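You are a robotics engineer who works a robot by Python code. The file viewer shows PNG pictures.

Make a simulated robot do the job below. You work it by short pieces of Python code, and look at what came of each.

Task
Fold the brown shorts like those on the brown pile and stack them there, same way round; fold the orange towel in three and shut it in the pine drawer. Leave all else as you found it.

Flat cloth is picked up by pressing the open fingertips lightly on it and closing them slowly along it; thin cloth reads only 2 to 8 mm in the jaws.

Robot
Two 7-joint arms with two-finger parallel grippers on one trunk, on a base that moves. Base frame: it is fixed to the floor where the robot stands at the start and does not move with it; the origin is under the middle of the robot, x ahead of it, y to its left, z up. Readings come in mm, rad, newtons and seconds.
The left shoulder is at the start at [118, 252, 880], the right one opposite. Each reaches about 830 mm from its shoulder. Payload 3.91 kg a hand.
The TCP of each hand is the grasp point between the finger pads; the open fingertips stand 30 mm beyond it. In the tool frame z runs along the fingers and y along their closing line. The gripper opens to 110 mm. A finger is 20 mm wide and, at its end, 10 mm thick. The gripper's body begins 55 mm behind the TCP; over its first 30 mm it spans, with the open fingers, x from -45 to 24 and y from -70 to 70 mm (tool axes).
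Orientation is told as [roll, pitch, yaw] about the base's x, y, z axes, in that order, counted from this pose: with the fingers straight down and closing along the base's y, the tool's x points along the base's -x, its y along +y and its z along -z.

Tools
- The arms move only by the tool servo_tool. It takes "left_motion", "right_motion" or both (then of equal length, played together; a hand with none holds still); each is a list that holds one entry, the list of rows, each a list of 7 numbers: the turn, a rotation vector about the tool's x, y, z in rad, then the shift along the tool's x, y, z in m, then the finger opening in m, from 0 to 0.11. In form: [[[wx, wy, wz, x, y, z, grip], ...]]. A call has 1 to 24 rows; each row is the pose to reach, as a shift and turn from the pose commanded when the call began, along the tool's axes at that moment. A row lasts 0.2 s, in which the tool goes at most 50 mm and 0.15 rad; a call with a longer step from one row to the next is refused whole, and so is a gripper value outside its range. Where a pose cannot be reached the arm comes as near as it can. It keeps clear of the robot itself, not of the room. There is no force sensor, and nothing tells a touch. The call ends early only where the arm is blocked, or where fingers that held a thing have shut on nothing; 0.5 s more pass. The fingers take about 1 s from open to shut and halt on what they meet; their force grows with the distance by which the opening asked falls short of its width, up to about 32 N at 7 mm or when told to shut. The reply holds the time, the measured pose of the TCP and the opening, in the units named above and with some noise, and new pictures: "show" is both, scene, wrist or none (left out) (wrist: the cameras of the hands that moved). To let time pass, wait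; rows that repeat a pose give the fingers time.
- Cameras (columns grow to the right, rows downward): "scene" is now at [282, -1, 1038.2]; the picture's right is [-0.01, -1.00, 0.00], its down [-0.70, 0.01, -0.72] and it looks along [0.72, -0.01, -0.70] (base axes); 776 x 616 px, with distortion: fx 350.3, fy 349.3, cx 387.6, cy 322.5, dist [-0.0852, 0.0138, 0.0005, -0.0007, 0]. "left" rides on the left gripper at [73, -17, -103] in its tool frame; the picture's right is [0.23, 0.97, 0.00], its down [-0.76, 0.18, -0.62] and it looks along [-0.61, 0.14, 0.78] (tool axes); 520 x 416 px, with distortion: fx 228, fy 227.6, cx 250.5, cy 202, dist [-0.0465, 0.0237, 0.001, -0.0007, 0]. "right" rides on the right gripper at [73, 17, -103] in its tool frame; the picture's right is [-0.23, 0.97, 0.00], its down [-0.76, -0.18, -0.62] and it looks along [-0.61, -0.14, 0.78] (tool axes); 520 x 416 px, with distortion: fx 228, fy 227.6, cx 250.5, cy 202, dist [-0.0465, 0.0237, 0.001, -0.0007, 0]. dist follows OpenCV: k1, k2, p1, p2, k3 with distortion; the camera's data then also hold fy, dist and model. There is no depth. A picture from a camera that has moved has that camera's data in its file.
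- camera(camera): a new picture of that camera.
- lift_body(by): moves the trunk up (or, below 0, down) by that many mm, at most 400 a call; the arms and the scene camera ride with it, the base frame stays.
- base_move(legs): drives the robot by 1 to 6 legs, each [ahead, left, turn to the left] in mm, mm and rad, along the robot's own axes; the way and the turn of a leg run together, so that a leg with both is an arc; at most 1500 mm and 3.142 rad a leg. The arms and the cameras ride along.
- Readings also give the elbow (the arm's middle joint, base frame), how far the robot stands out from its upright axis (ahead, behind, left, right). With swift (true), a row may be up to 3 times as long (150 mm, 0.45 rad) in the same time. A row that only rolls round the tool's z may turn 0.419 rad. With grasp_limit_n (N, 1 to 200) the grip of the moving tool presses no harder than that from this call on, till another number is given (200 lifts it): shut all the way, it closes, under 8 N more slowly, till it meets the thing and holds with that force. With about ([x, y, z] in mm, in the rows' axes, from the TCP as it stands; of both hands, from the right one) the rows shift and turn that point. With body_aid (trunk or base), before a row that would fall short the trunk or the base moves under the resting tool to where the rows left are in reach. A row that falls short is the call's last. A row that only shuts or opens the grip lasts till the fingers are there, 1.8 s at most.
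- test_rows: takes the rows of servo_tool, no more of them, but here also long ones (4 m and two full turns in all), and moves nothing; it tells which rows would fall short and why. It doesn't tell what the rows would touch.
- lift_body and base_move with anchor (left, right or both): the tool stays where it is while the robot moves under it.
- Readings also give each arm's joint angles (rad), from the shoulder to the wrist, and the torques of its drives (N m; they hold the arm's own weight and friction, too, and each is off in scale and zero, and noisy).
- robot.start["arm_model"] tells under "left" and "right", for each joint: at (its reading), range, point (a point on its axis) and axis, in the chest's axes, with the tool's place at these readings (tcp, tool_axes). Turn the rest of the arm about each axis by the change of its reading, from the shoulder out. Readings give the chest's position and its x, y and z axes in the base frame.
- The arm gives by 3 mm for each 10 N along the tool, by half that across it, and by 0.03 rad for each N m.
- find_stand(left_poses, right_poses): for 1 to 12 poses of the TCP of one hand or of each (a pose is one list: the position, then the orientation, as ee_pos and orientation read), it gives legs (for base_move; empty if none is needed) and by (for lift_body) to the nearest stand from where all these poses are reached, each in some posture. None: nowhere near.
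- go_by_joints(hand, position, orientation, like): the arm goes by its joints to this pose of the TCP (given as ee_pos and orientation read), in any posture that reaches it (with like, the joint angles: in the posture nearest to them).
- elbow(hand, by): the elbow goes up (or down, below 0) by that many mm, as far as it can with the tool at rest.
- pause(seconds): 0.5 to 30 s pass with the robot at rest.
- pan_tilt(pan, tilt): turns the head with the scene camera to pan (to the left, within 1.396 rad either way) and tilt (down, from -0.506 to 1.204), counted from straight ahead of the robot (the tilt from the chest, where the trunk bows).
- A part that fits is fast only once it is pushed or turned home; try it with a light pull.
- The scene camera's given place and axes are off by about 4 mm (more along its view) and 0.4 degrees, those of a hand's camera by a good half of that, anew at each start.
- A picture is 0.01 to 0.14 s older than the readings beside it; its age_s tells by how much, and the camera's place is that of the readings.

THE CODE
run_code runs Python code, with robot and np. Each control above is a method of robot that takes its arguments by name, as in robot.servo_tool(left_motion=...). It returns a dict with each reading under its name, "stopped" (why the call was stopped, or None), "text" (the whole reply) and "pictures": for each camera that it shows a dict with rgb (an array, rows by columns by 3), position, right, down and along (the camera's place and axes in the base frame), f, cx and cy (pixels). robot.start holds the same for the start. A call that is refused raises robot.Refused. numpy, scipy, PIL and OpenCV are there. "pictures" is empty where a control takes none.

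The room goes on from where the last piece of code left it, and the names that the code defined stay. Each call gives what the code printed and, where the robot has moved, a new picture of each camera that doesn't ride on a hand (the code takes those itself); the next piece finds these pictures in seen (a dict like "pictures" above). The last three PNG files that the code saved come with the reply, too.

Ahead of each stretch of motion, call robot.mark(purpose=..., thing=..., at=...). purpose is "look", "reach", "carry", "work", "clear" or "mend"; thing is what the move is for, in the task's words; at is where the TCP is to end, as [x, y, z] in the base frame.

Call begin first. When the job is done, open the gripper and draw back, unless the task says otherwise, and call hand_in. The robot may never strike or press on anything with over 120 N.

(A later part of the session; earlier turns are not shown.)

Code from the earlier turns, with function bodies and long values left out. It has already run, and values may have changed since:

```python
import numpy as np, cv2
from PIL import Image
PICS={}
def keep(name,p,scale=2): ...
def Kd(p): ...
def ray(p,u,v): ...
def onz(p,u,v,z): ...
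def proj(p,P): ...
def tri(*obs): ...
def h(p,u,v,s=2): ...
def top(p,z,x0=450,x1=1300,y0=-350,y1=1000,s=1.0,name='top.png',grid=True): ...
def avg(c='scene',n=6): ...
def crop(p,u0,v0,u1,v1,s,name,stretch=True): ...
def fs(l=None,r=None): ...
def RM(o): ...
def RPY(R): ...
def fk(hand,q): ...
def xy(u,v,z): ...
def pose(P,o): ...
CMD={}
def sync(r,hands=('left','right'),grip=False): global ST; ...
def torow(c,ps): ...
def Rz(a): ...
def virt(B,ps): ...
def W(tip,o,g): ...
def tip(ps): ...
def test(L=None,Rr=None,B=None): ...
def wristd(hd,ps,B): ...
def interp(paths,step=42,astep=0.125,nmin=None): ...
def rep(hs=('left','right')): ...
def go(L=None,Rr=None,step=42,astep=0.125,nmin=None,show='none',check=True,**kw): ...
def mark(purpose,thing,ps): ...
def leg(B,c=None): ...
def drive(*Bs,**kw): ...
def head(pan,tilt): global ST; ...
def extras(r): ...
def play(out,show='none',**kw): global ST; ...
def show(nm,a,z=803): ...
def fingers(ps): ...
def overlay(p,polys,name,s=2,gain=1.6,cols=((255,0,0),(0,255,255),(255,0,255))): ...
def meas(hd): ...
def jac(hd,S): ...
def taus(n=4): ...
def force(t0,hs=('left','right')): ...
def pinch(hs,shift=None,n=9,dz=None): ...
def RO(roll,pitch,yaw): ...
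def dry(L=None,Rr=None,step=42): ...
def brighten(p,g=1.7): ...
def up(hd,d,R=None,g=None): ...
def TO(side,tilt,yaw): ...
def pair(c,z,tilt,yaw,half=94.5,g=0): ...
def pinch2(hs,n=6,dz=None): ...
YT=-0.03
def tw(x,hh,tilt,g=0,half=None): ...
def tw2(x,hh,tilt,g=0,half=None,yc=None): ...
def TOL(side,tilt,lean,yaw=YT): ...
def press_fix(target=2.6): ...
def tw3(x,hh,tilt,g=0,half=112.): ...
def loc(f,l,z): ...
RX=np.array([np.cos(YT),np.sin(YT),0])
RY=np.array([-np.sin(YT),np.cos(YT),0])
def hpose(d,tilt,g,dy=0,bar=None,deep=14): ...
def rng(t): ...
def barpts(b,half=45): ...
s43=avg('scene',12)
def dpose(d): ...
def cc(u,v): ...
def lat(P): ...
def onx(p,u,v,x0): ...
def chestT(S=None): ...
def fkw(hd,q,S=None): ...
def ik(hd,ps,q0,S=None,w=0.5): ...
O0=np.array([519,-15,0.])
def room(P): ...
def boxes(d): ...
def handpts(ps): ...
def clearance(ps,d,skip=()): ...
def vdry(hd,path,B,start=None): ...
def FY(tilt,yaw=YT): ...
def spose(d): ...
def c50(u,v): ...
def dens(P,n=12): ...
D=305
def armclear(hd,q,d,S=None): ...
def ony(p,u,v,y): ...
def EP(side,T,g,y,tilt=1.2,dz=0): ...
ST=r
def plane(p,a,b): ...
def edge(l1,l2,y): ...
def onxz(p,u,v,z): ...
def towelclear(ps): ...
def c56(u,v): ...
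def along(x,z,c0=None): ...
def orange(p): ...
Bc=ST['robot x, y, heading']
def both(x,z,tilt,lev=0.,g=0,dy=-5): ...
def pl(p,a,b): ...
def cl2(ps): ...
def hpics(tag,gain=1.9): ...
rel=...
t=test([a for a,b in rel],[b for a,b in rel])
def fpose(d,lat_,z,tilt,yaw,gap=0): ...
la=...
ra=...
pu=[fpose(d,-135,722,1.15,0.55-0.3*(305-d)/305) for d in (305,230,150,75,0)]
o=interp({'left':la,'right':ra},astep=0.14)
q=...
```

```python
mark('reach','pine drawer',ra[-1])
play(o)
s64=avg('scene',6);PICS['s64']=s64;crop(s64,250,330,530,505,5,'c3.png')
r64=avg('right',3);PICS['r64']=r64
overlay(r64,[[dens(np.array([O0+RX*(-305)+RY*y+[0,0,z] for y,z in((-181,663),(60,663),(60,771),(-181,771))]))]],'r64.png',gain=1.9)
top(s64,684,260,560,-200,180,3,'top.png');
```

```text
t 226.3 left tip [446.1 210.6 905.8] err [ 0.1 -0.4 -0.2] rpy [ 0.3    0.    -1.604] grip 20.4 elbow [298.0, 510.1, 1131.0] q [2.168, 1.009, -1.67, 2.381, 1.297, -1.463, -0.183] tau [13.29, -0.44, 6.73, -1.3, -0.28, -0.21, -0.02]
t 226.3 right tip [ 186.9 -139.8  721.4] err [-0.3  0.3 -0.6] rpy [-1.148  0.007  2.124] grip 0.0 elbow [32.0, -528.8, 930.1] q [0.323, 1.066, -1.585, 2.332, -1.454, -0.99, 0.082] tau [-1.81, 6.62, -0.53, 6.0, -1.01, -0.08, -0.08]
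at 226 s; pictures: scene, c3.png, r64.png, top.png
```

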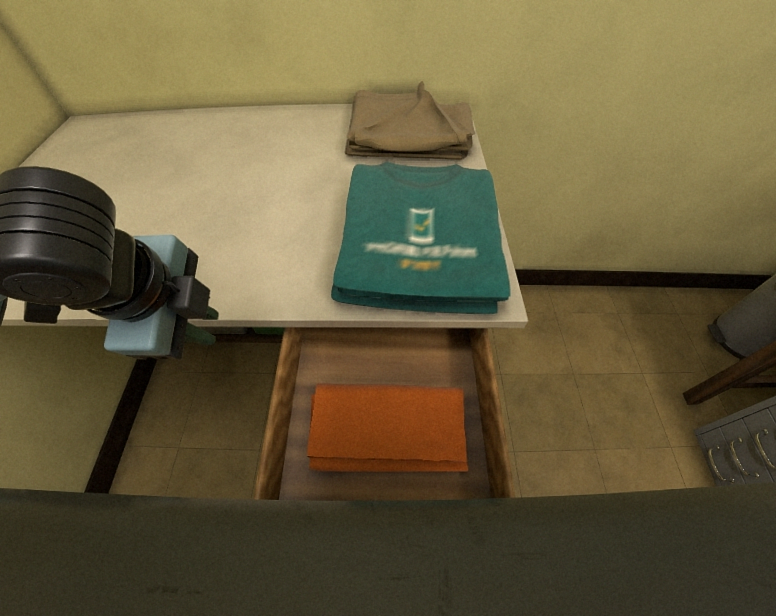

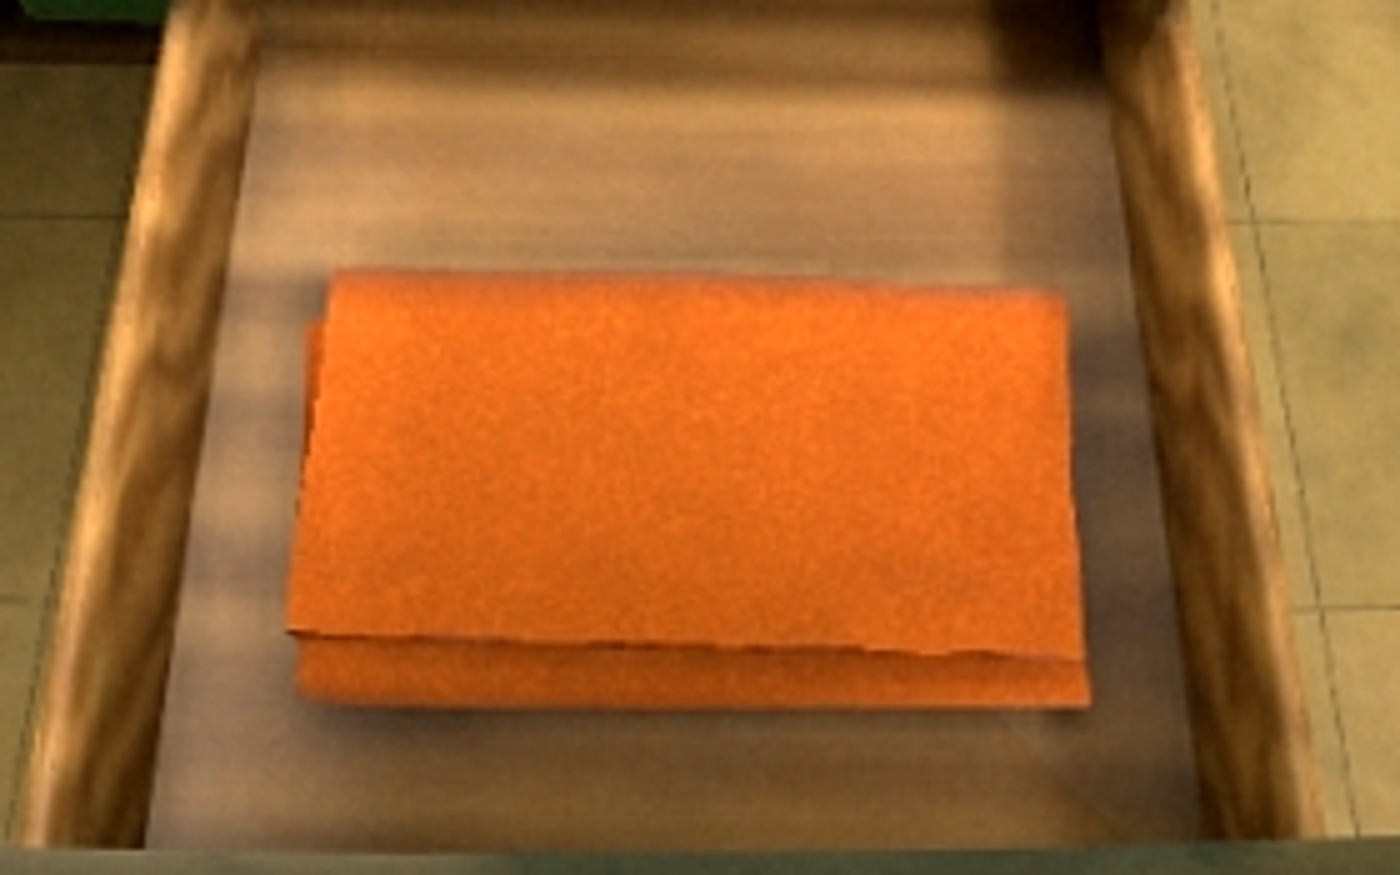

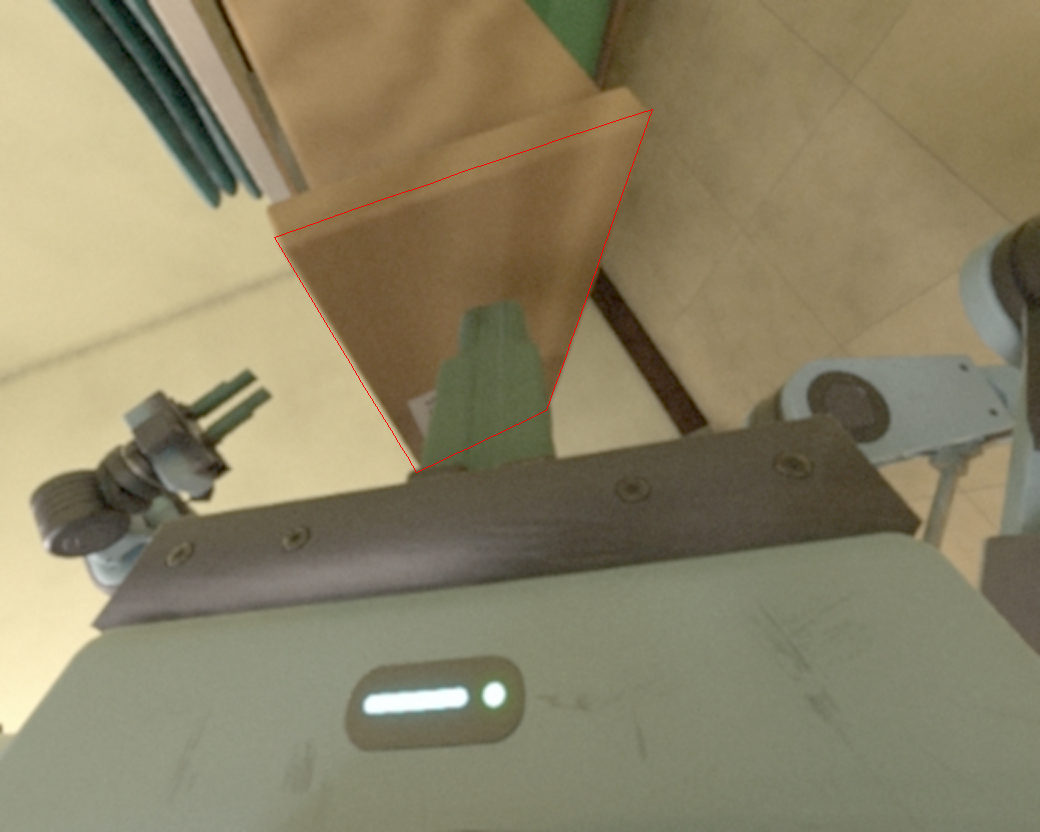

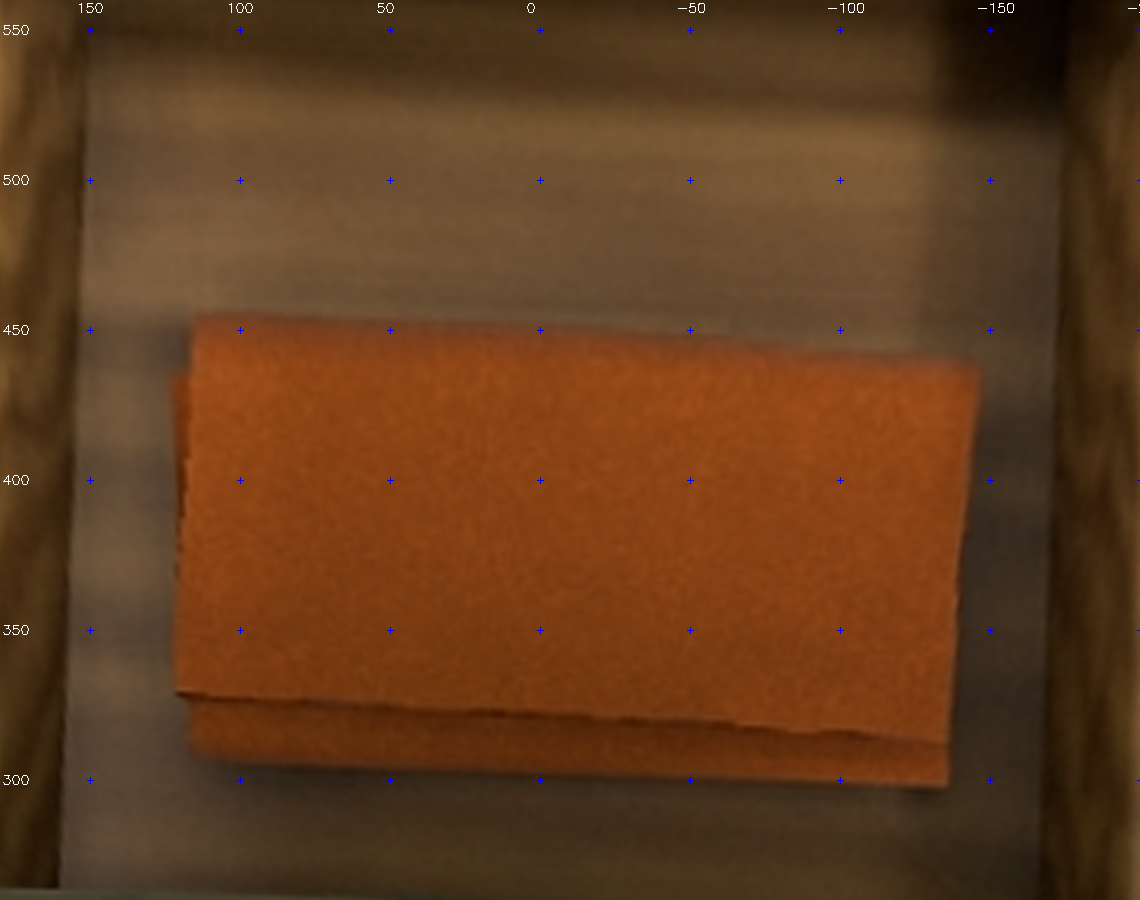

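```python
def ppose(d): return fpose(d,-135,722,1.15,0.55-0.3*np.clip((305-d)/305,0,1))
ds=[311,303,291,272,246,216,185,154,123,94,68,46,29,16,7,1,-3]
rows=[ppose(d) for d in ds];t=test(None,rows);print(t)
if 'every row' in t:
    mark('work','pine drawer',rows[-1])
    play({'right':rows})
    s65=avg('scene',8);PICS['s65']=s65;crop(s65,240,290,560,400,5,'c3.png')
    r65=avg('right',4);PICS['r65']=r65
    overlay(r65,[[dens(np.array([O0+RY*y+[0,0,z] for y,z in((-181,663),(60,663),(60,771),(-181,771))]))]],'r65.png',gain=1.9)
    def ovs(p,name):
        P=[dens(np.array([O0+RY*y+[0,0,z] for y,z in((-181,663),(181,663),(181,771),(-181,771))])),barpts(np.array([484,-15,709.]))]
        overlay(p,[P],'tmp.png',s=5,gain=1.3);Image.open('tmp.png').crop((1200,1450,2800,2000)).save(name)
    ovs(s65,'c4.png')
    import os;os.remove('tmp.png')
```

```text
every row is in reach
t 229.9 right tip [ 509.3 -150.9  721.9] err [-1.9 -1.2 -0.1] rpy [-1.149  0.     1.824] grip 0.0 elbow [177.9, -469.1, 879.9] q [0.908, 0.775, -1.25, 2.028, -0.522, -0.904, -0.15] tau [10.48, 2.63, 6.8, 4.39, -1.0, 0.17, -0.17]
at 230 s; pictures: scene, c3.png, r65.png, c4.png
```

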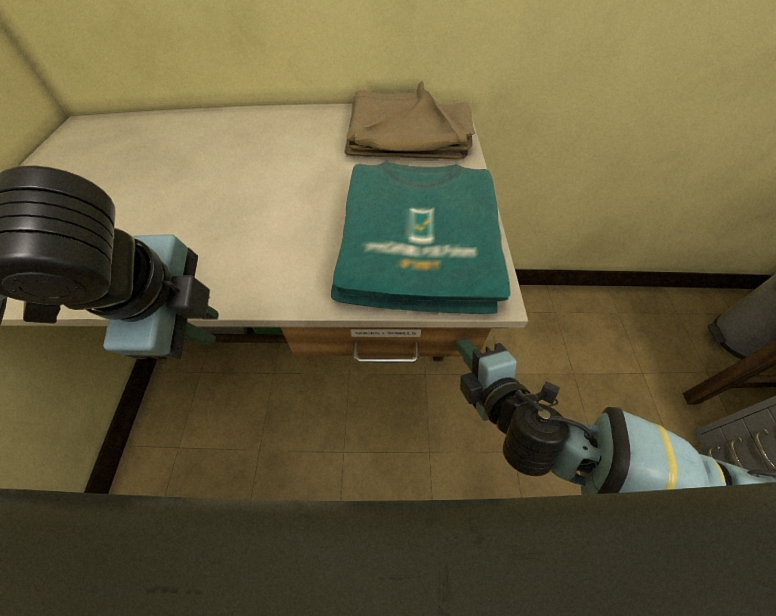

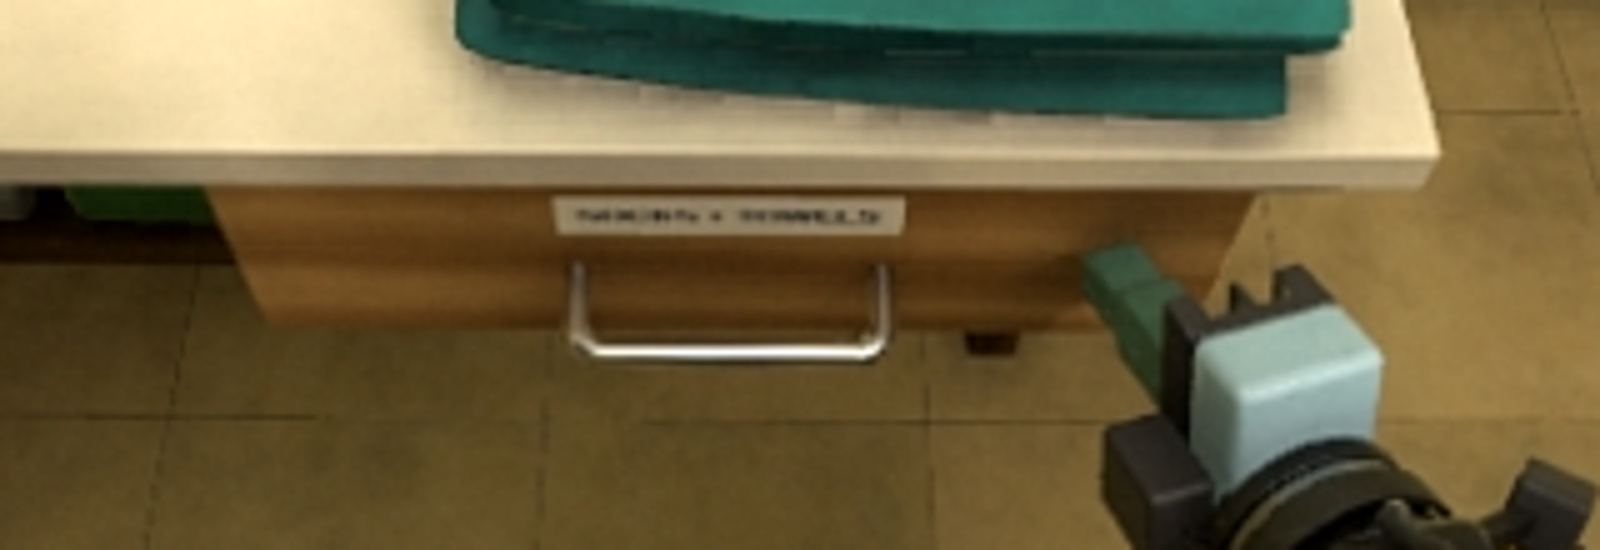

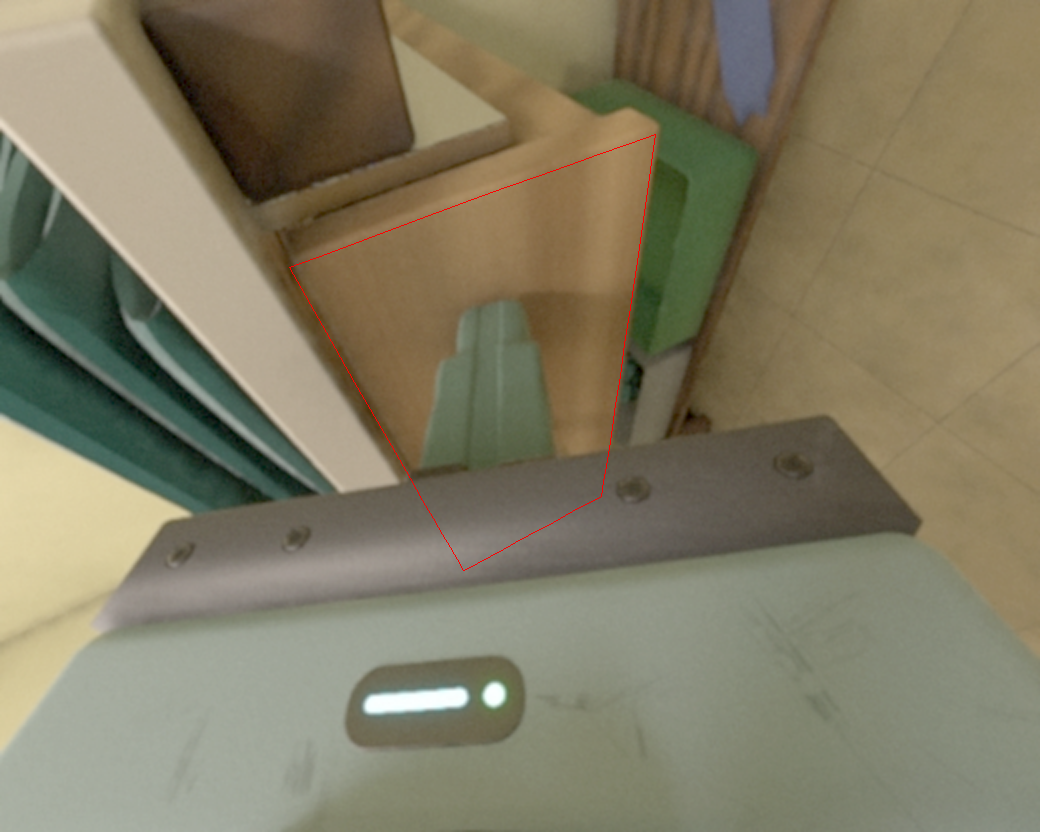

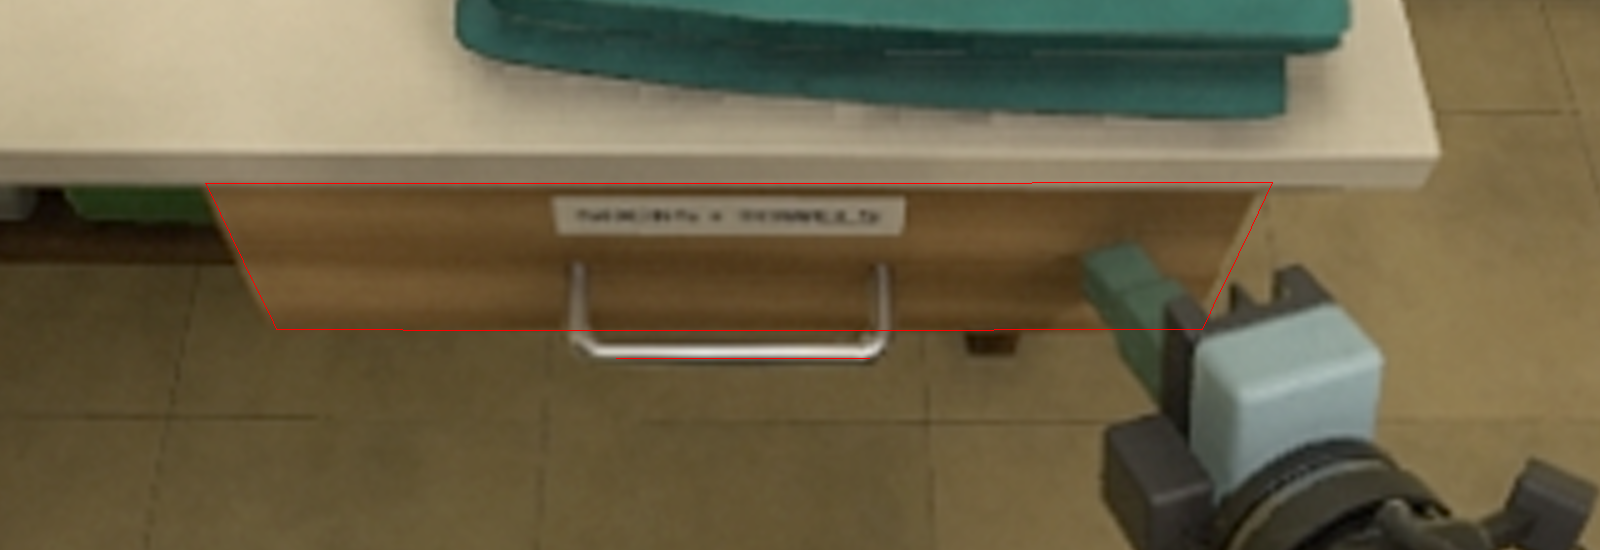

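```python
mark('work','pine drawer',ppose(-7))
play({'right':[ppose(-7)]})
s66=avg('scene',16);PICS['s66']=s66;crop(s66,335,70,490,170,9,'c1.png')
keep('a1',PICS['r23']);keep('a2',PICS['s23']);del PICS['a1'],PICS['a2']
print(PICS['r23']['position'],PICS['s23']['position'],PICS['s24']['position'])
```

```text
t 230.4 right tip [ 509.5 -151.   722. ] err [-5.7 -1.2  0. ] rpy [-1.147 -0.002  1.824] grip 0.0 elbow [179.0, -468.8, 880.0] q [0.911, 0.773, -1.248, 2.025, -0.517, -0.902, -0.154] tau [13.41, 2.26, 9.15, 2.98, -1.38, 0.08, -0.16]
[1008.5 -285.2 1024.5] [ 606.7  -82.2 1269.4] [ 598.9  331.5 1269.6]
at 230 s; pictures: scene, c1.png, a1.png, a2.png
```

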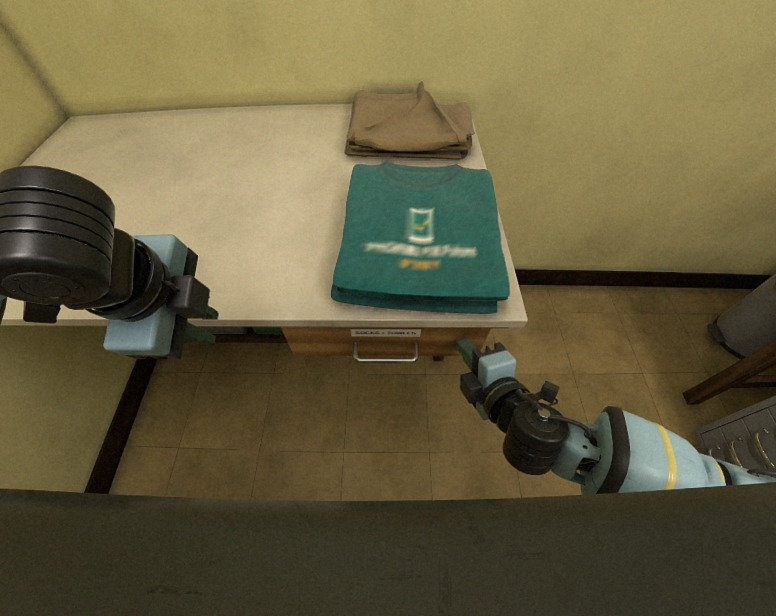

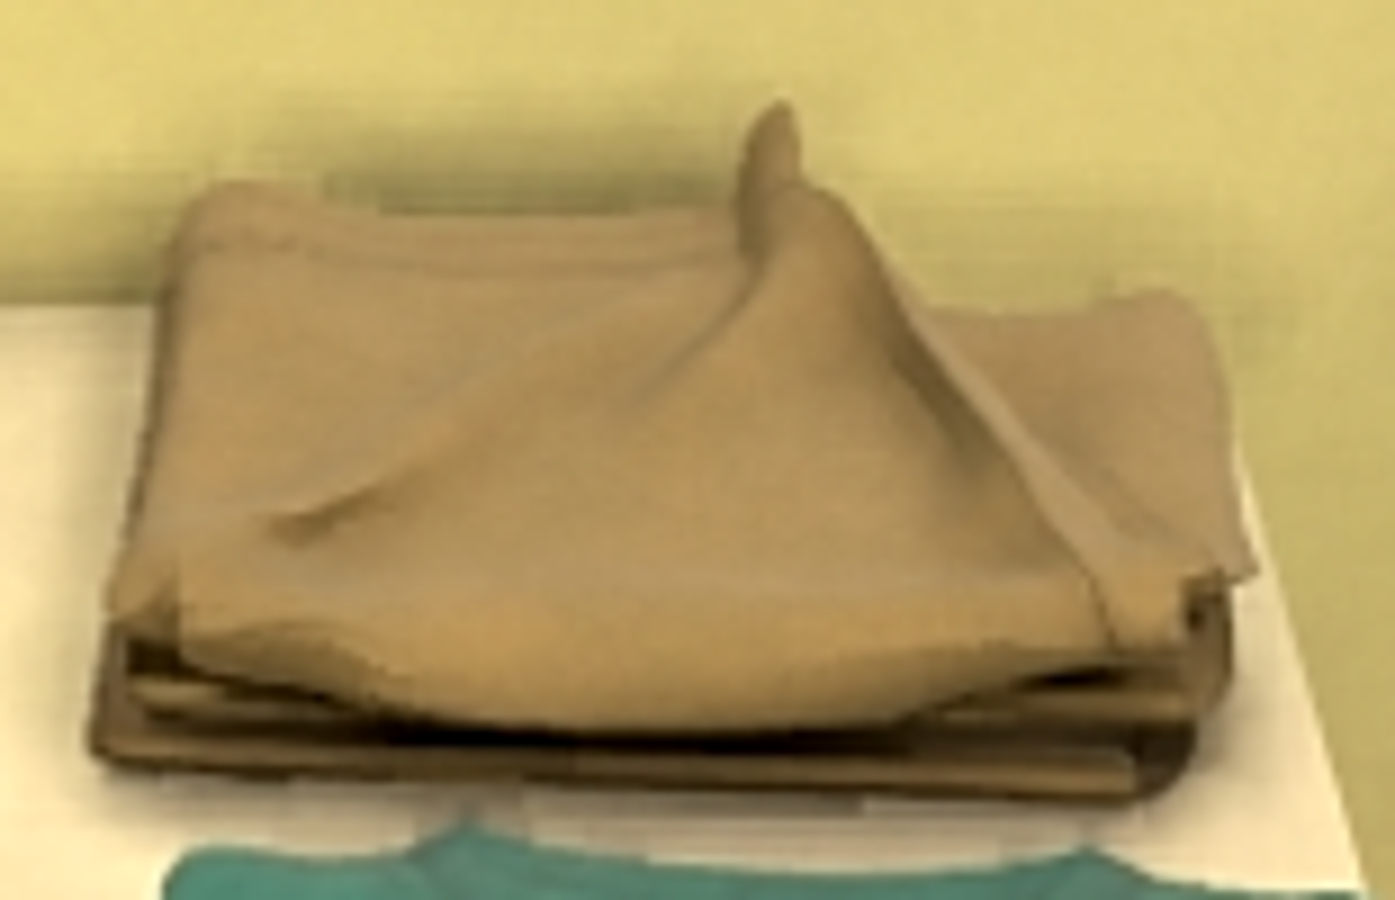

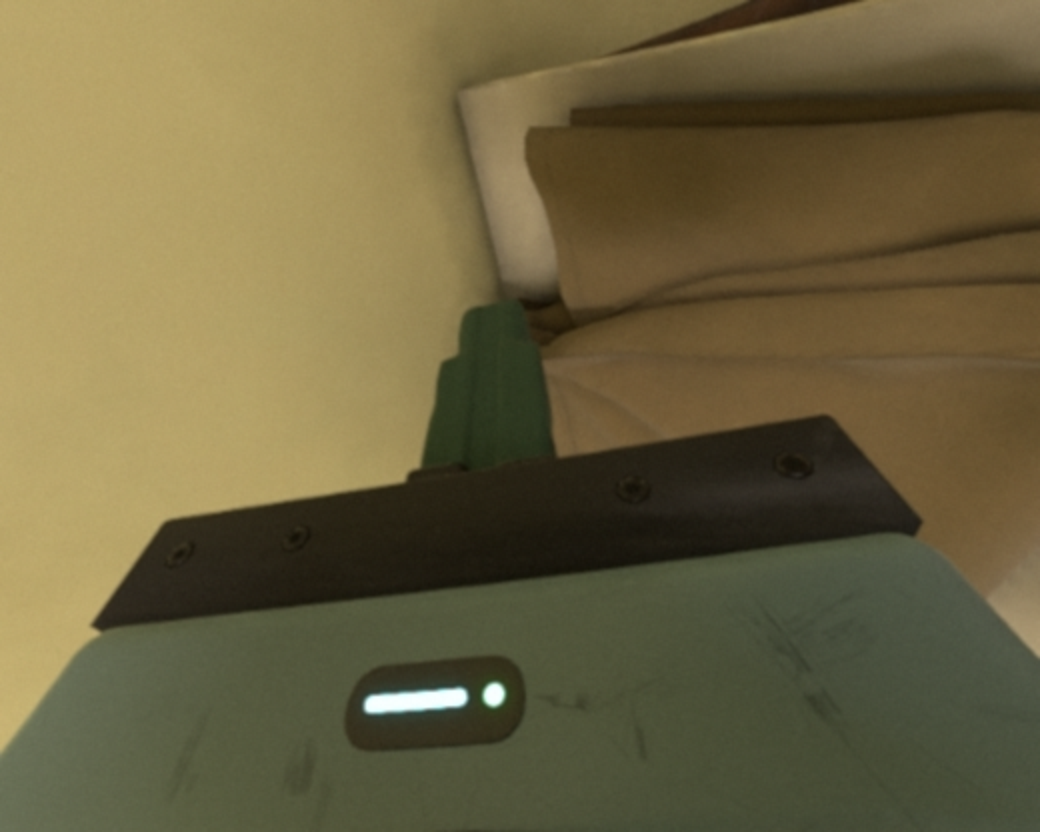

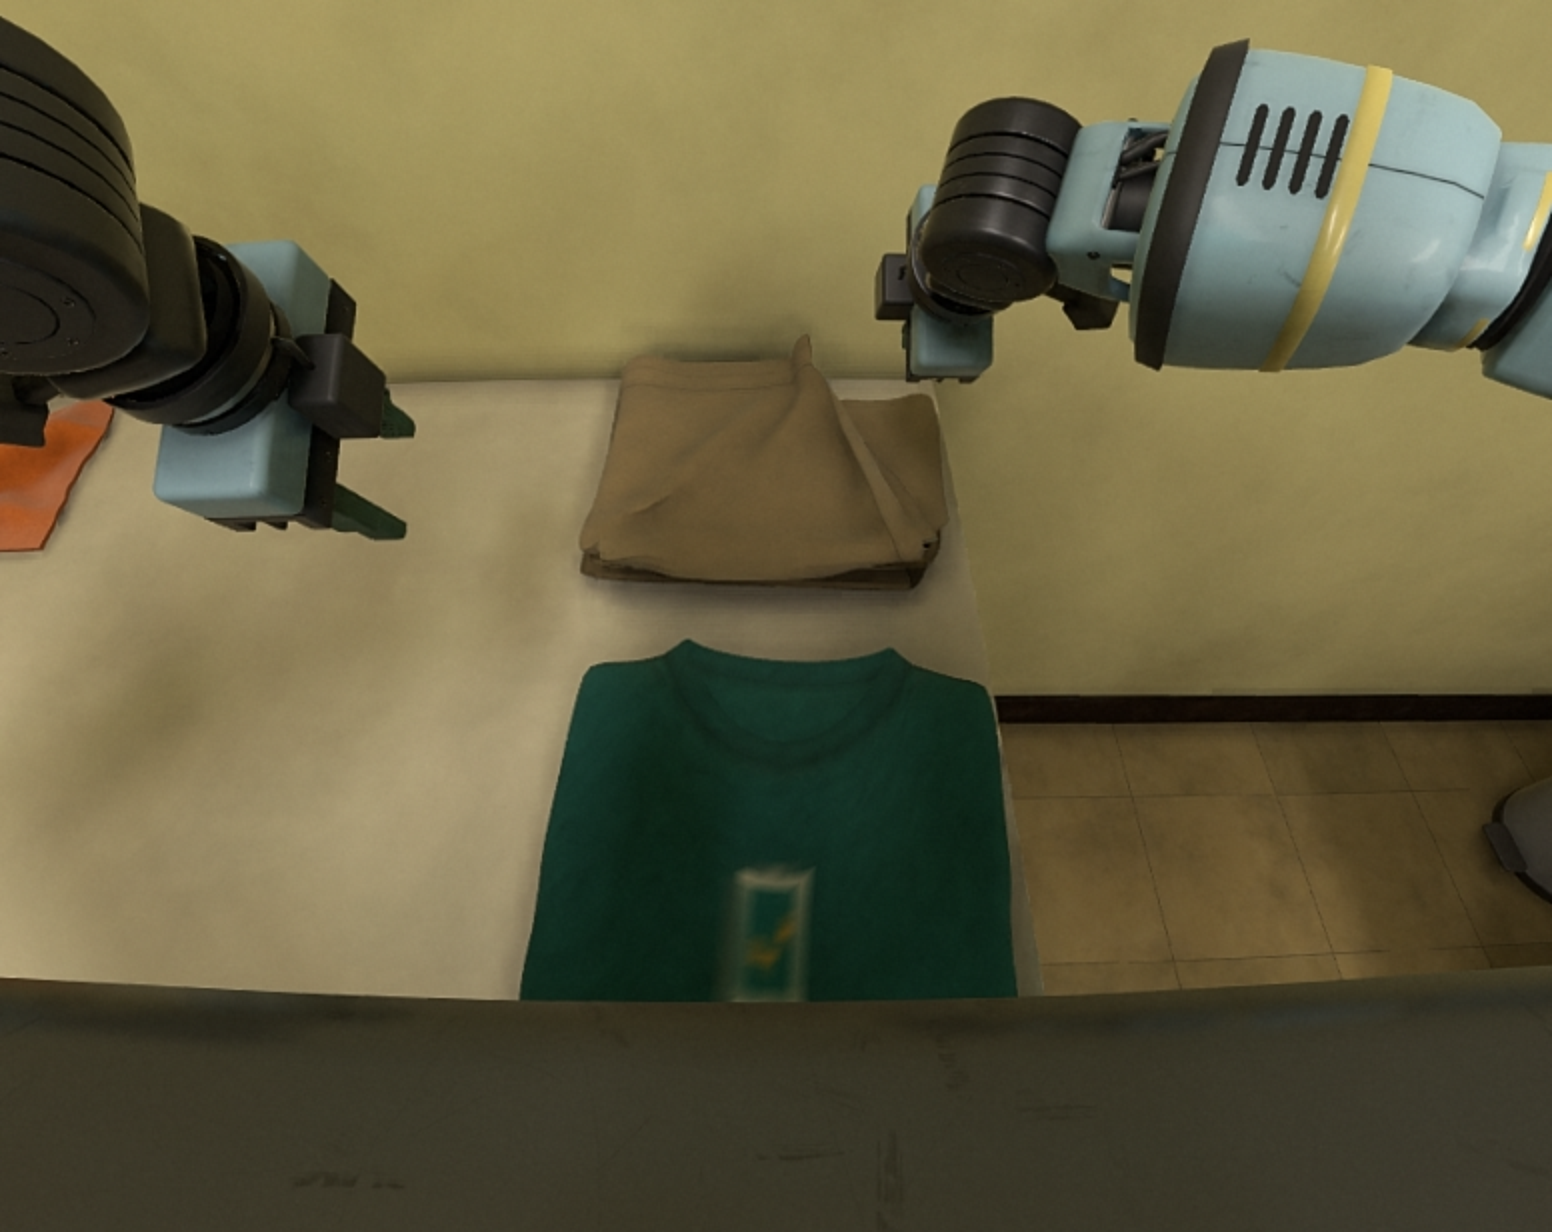

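```python
def c66(u,v): return (s66,335+(u+.5)/9-.5,70+(v+.5)/9-.5)
def c43(u,v): return (s43,480+(u+.5)/7-.5,105+(v+.5)/7-.5)
s23=PICS['s23']
print('peak',tri(c66(782,98),c43(692,68),h(s23,806,335)))
print('ridge',tri(c66(815,188),c43(760,152),h(s23,818,370)))
print('band left',tri(c66(205,186),c43(190,120),h(s23,631,359)))
print('band foot',tri(c66(738,210),c43(636,146),h(s23,791,360)))
print('near right',tri(c66(1255,572),c43(1263,548),h(s23,949,522)))
for k in ('r21','r22','l22'):
    p=PICS[k];print(k,p['position'],proj(p,[[1215,-105,870]]).round())
    overlay(p,[],k+'.png',s=3,gain=1.8)
```

```text
peak (array([1216.326, -127.828,  873.792]), [1.6, 0.9, 1.9])
ridge (array([1166.891, -134.767,  869.572]), [3.3, 1.6, 3.5])
band left (array([1216.657,   43.237,  850.922]), [0.6, 0.8, 0.9])
band foot (array([1211.13 , -115.346,  847.336]), [2.9, 2.1, 1.0])
near right (array([ 982.179, -229.995,  854.648]), [3.0, 2.5, 3.2])
r21 [ 892.5 -239.4  947.3] [[141. 189.]]
r22 [ 823.3 -342.7 1101.9] [[164. 201.]]
l22 [ 839.1  203.6 1103.6] [[326. 217.]]
at 230 s; pictures: r21.png, r22.png, l22.png
```

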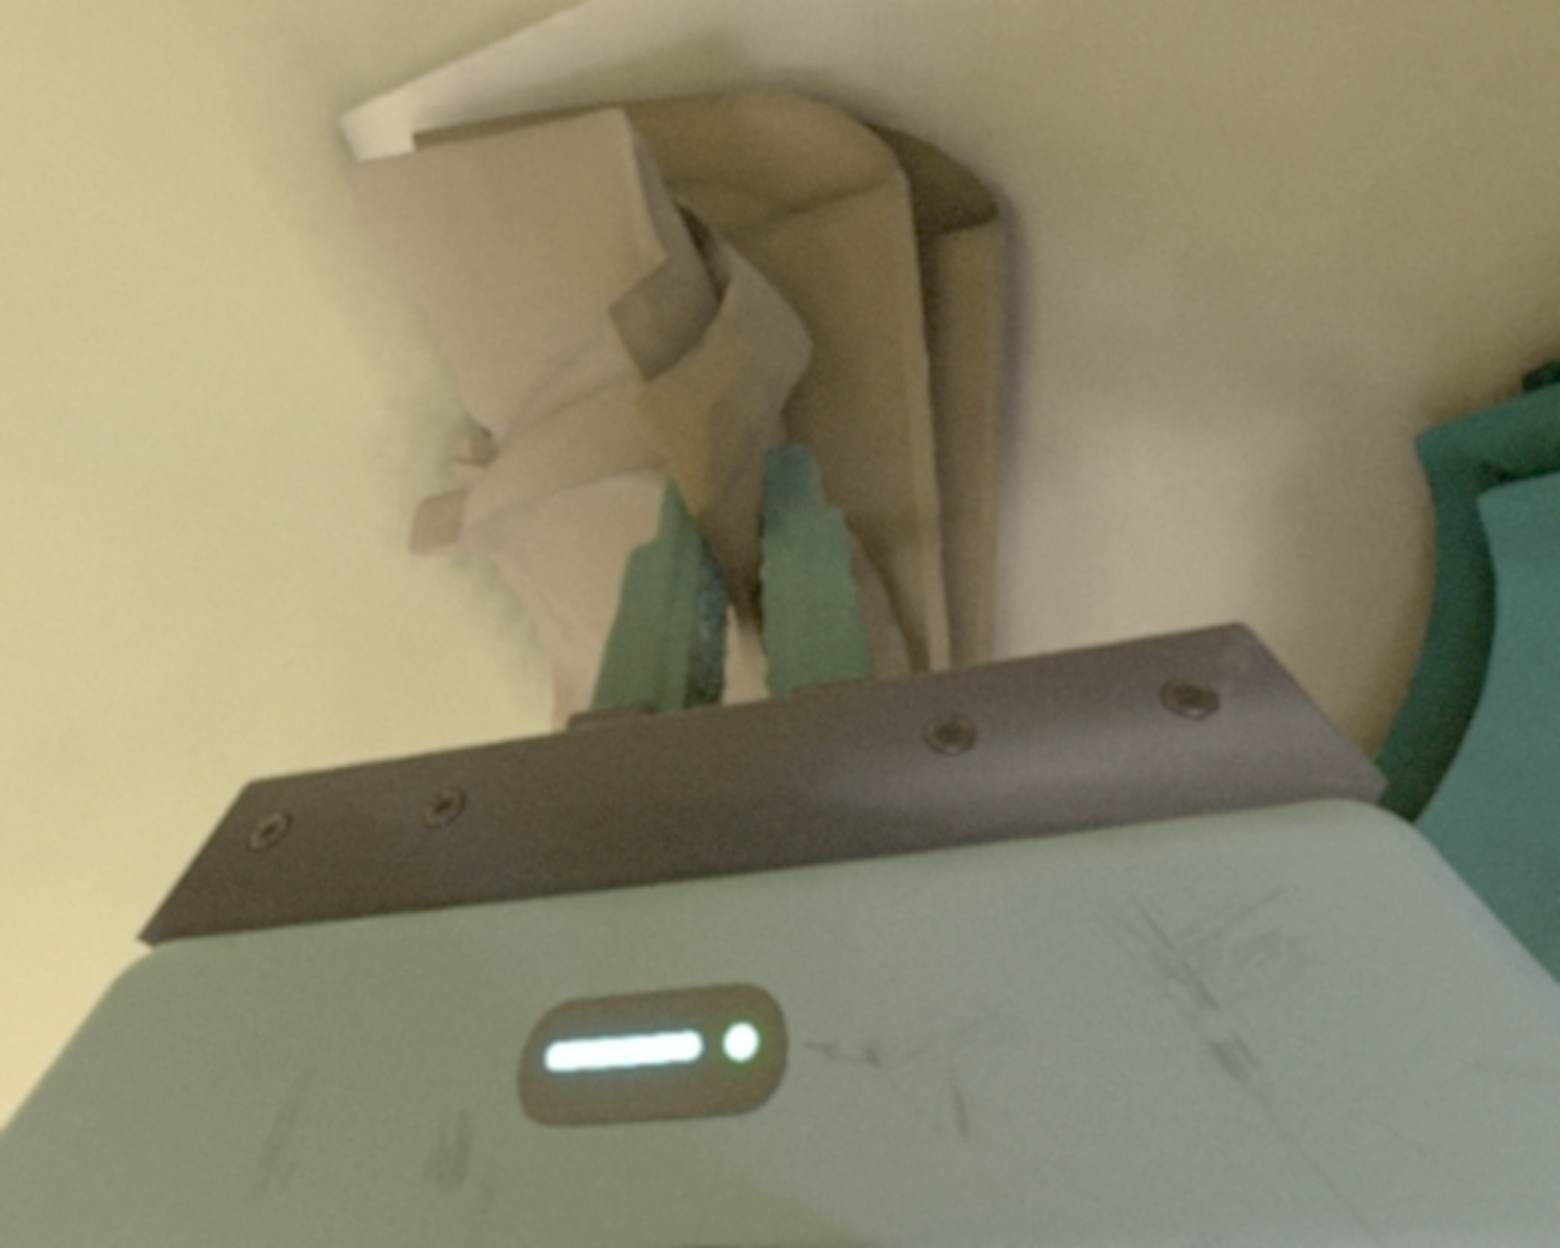

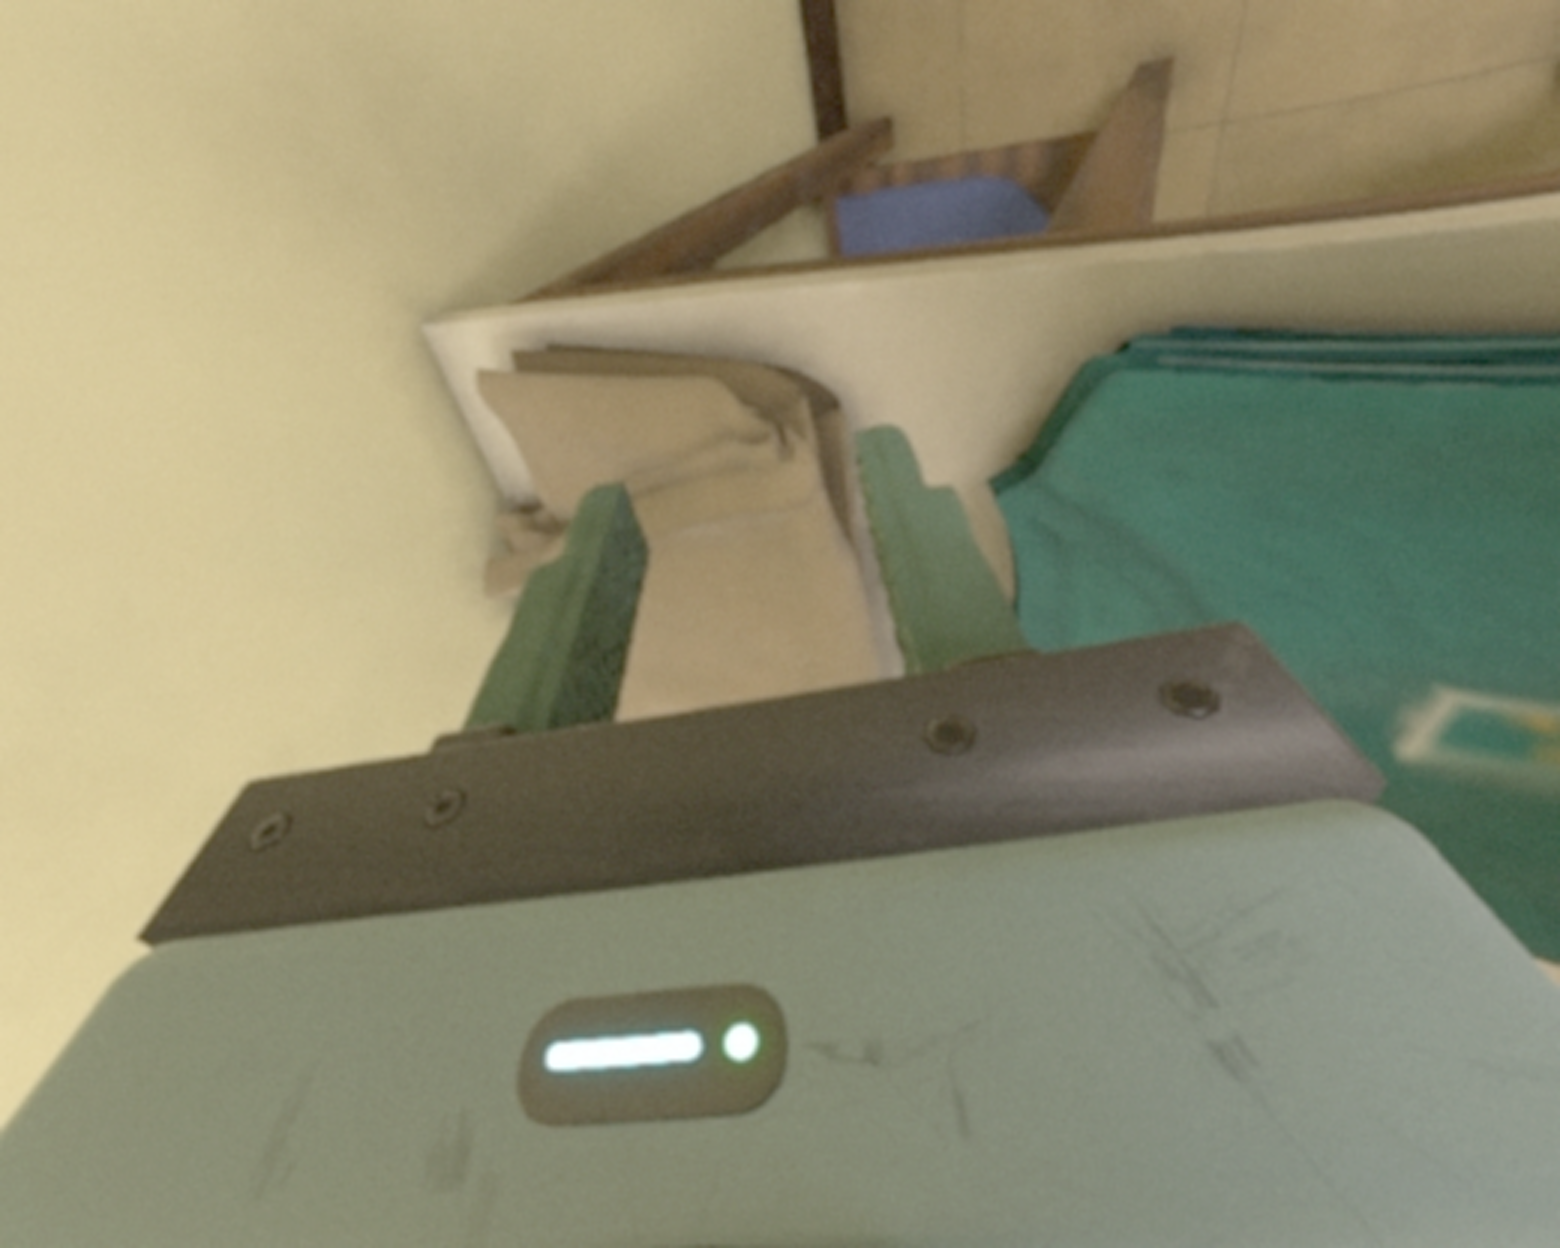

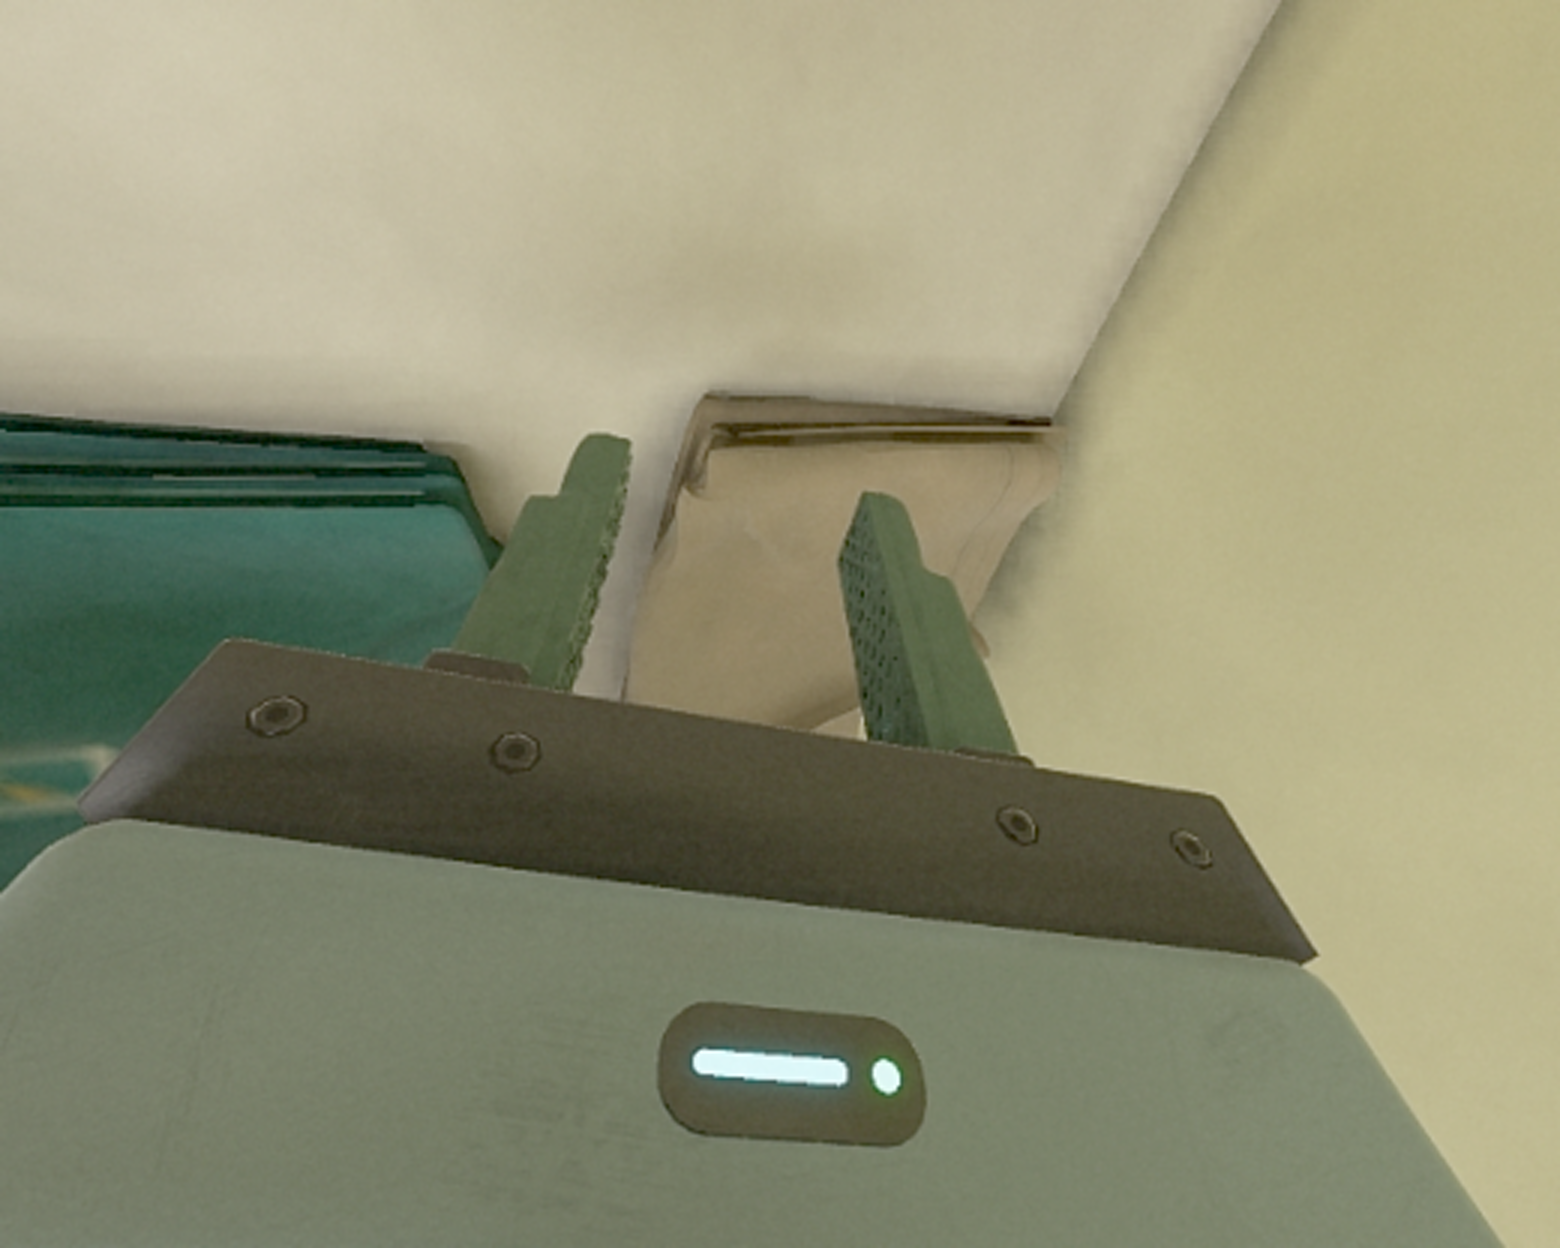

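```python
pr=[W((474,-160,738),TO(-1,1.12,0.22),0),W((462,-168,825),TO(-1,0.88,0.2),0),W((478,-160,915),TO(-1,0.65,0.15),0)]
o=interp({'right':pr})['right']
print([(wristd('right',b,Bc),clearance(b,0)) for b in o])
B4=(410,-35,YT)
PIN=W((1160,5,850),TO(1,0.8,-0.25),0);S0=W((1198,-85,850),TO(-1,0.9,0.25),0)
print(wristd('left',PIN,B4),wristd('right',S0,B4))
t=test([CMD['left']]*3+[virt(B4,PIN)]*3,pr+[virt(B4,x) for x in (S0,W((1198,-150,848),TO(-1,0.9,0.25),0),W((1080,-175,848),TO(-1,0.9,0.25),0))]);print(t)
if 'every row' in t:
    mark('clear','pine drawer',pr[-1])
    go(None,pr)
    print(armclear('right',np.array(ST['right_joint angles']),0))
```

```text
[(356, (32, 'front')), (322, (31, 'table')), (286, (37, 'table')), (266, (44, 'teal')), (266, (48, 'teal')), (284, (68, 'teal'))]
559 596
every row is in reach
t 232.1 right tip [ 477.7 -160.6  914.9] err [-0.2 -0.5 -0.1] rpy [-0.647  0.001  1.719] grip 0.0 elbow [293.1, -454.0, 960.0] q [1.408, 0.695, -0.951, 2.421, 0.686, -1.803, -0.466] tau [12.38, 1.73, 6.12, 1.12, -0.64, 0.13, -0.17]
(205, 'teal', [293.0, -455.0, 960.0])
at 232 s; pictures: scene
```

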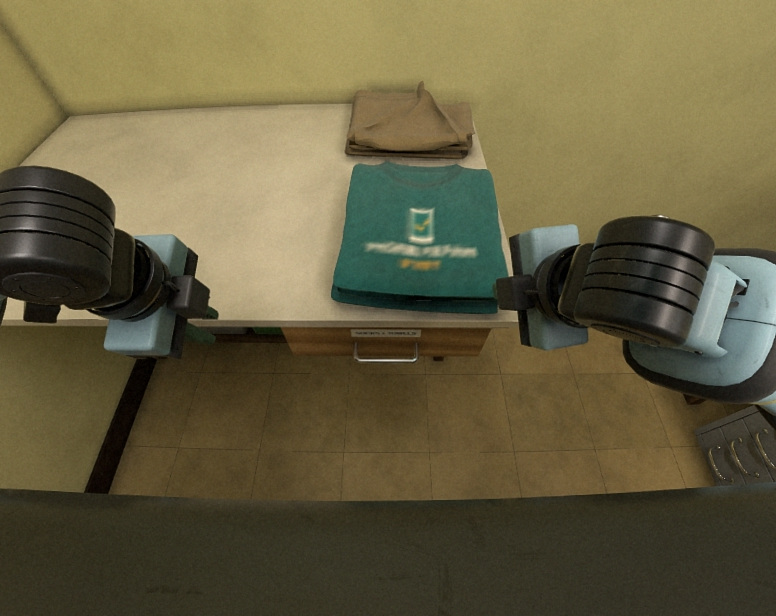

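```python
mark('reach','brown shorts',CMD['right'][0]+[399,-34,0])
drive(B4)
Bc=ST['robot x, y, heading']
s67=avg('scene',12);PICS['s67']=s67;crop(s67,300,150,520,310,6,'c1.png')
top(s67,850,940,1280,-280,100,3,'top.png');
```

```text
base [410.2, -38.4, -0.038] dt 2.8 None [] chest [465.4, -38.1, 1123.1] out [480.0, 300.0, 580.0, 520.0]
t 234.9 left tip [849.9 169.  905.6] err [0. 0. 0.] rpy [ 0.3    0.    -1.616] grip 20.4 elbow [706.1, 469.9, 1130.1] q [2.169, 1.009, -1.67, 2.381, 1.299, -1.464, -0.183] tau [12.75, -0.58, 6.87, -1.58, -0.27, -0.26, -0.03]
t 234.9 right tip [ 877.6 -202.8  914.8] err [0. 0. 0.] rpy [-0.649  0.002  1.707] grip 0.0 elbow [688.0, -494.0, 960.0] q [1.408, 0.695, -0.953, 2.421, 0.684, -1.801, -0.466] tau [11.91, 1.81, 6.3, 1.4, -0.64, 0.24, -0.12]
at 235 s; pictures: scene, c1.png, top.png
```

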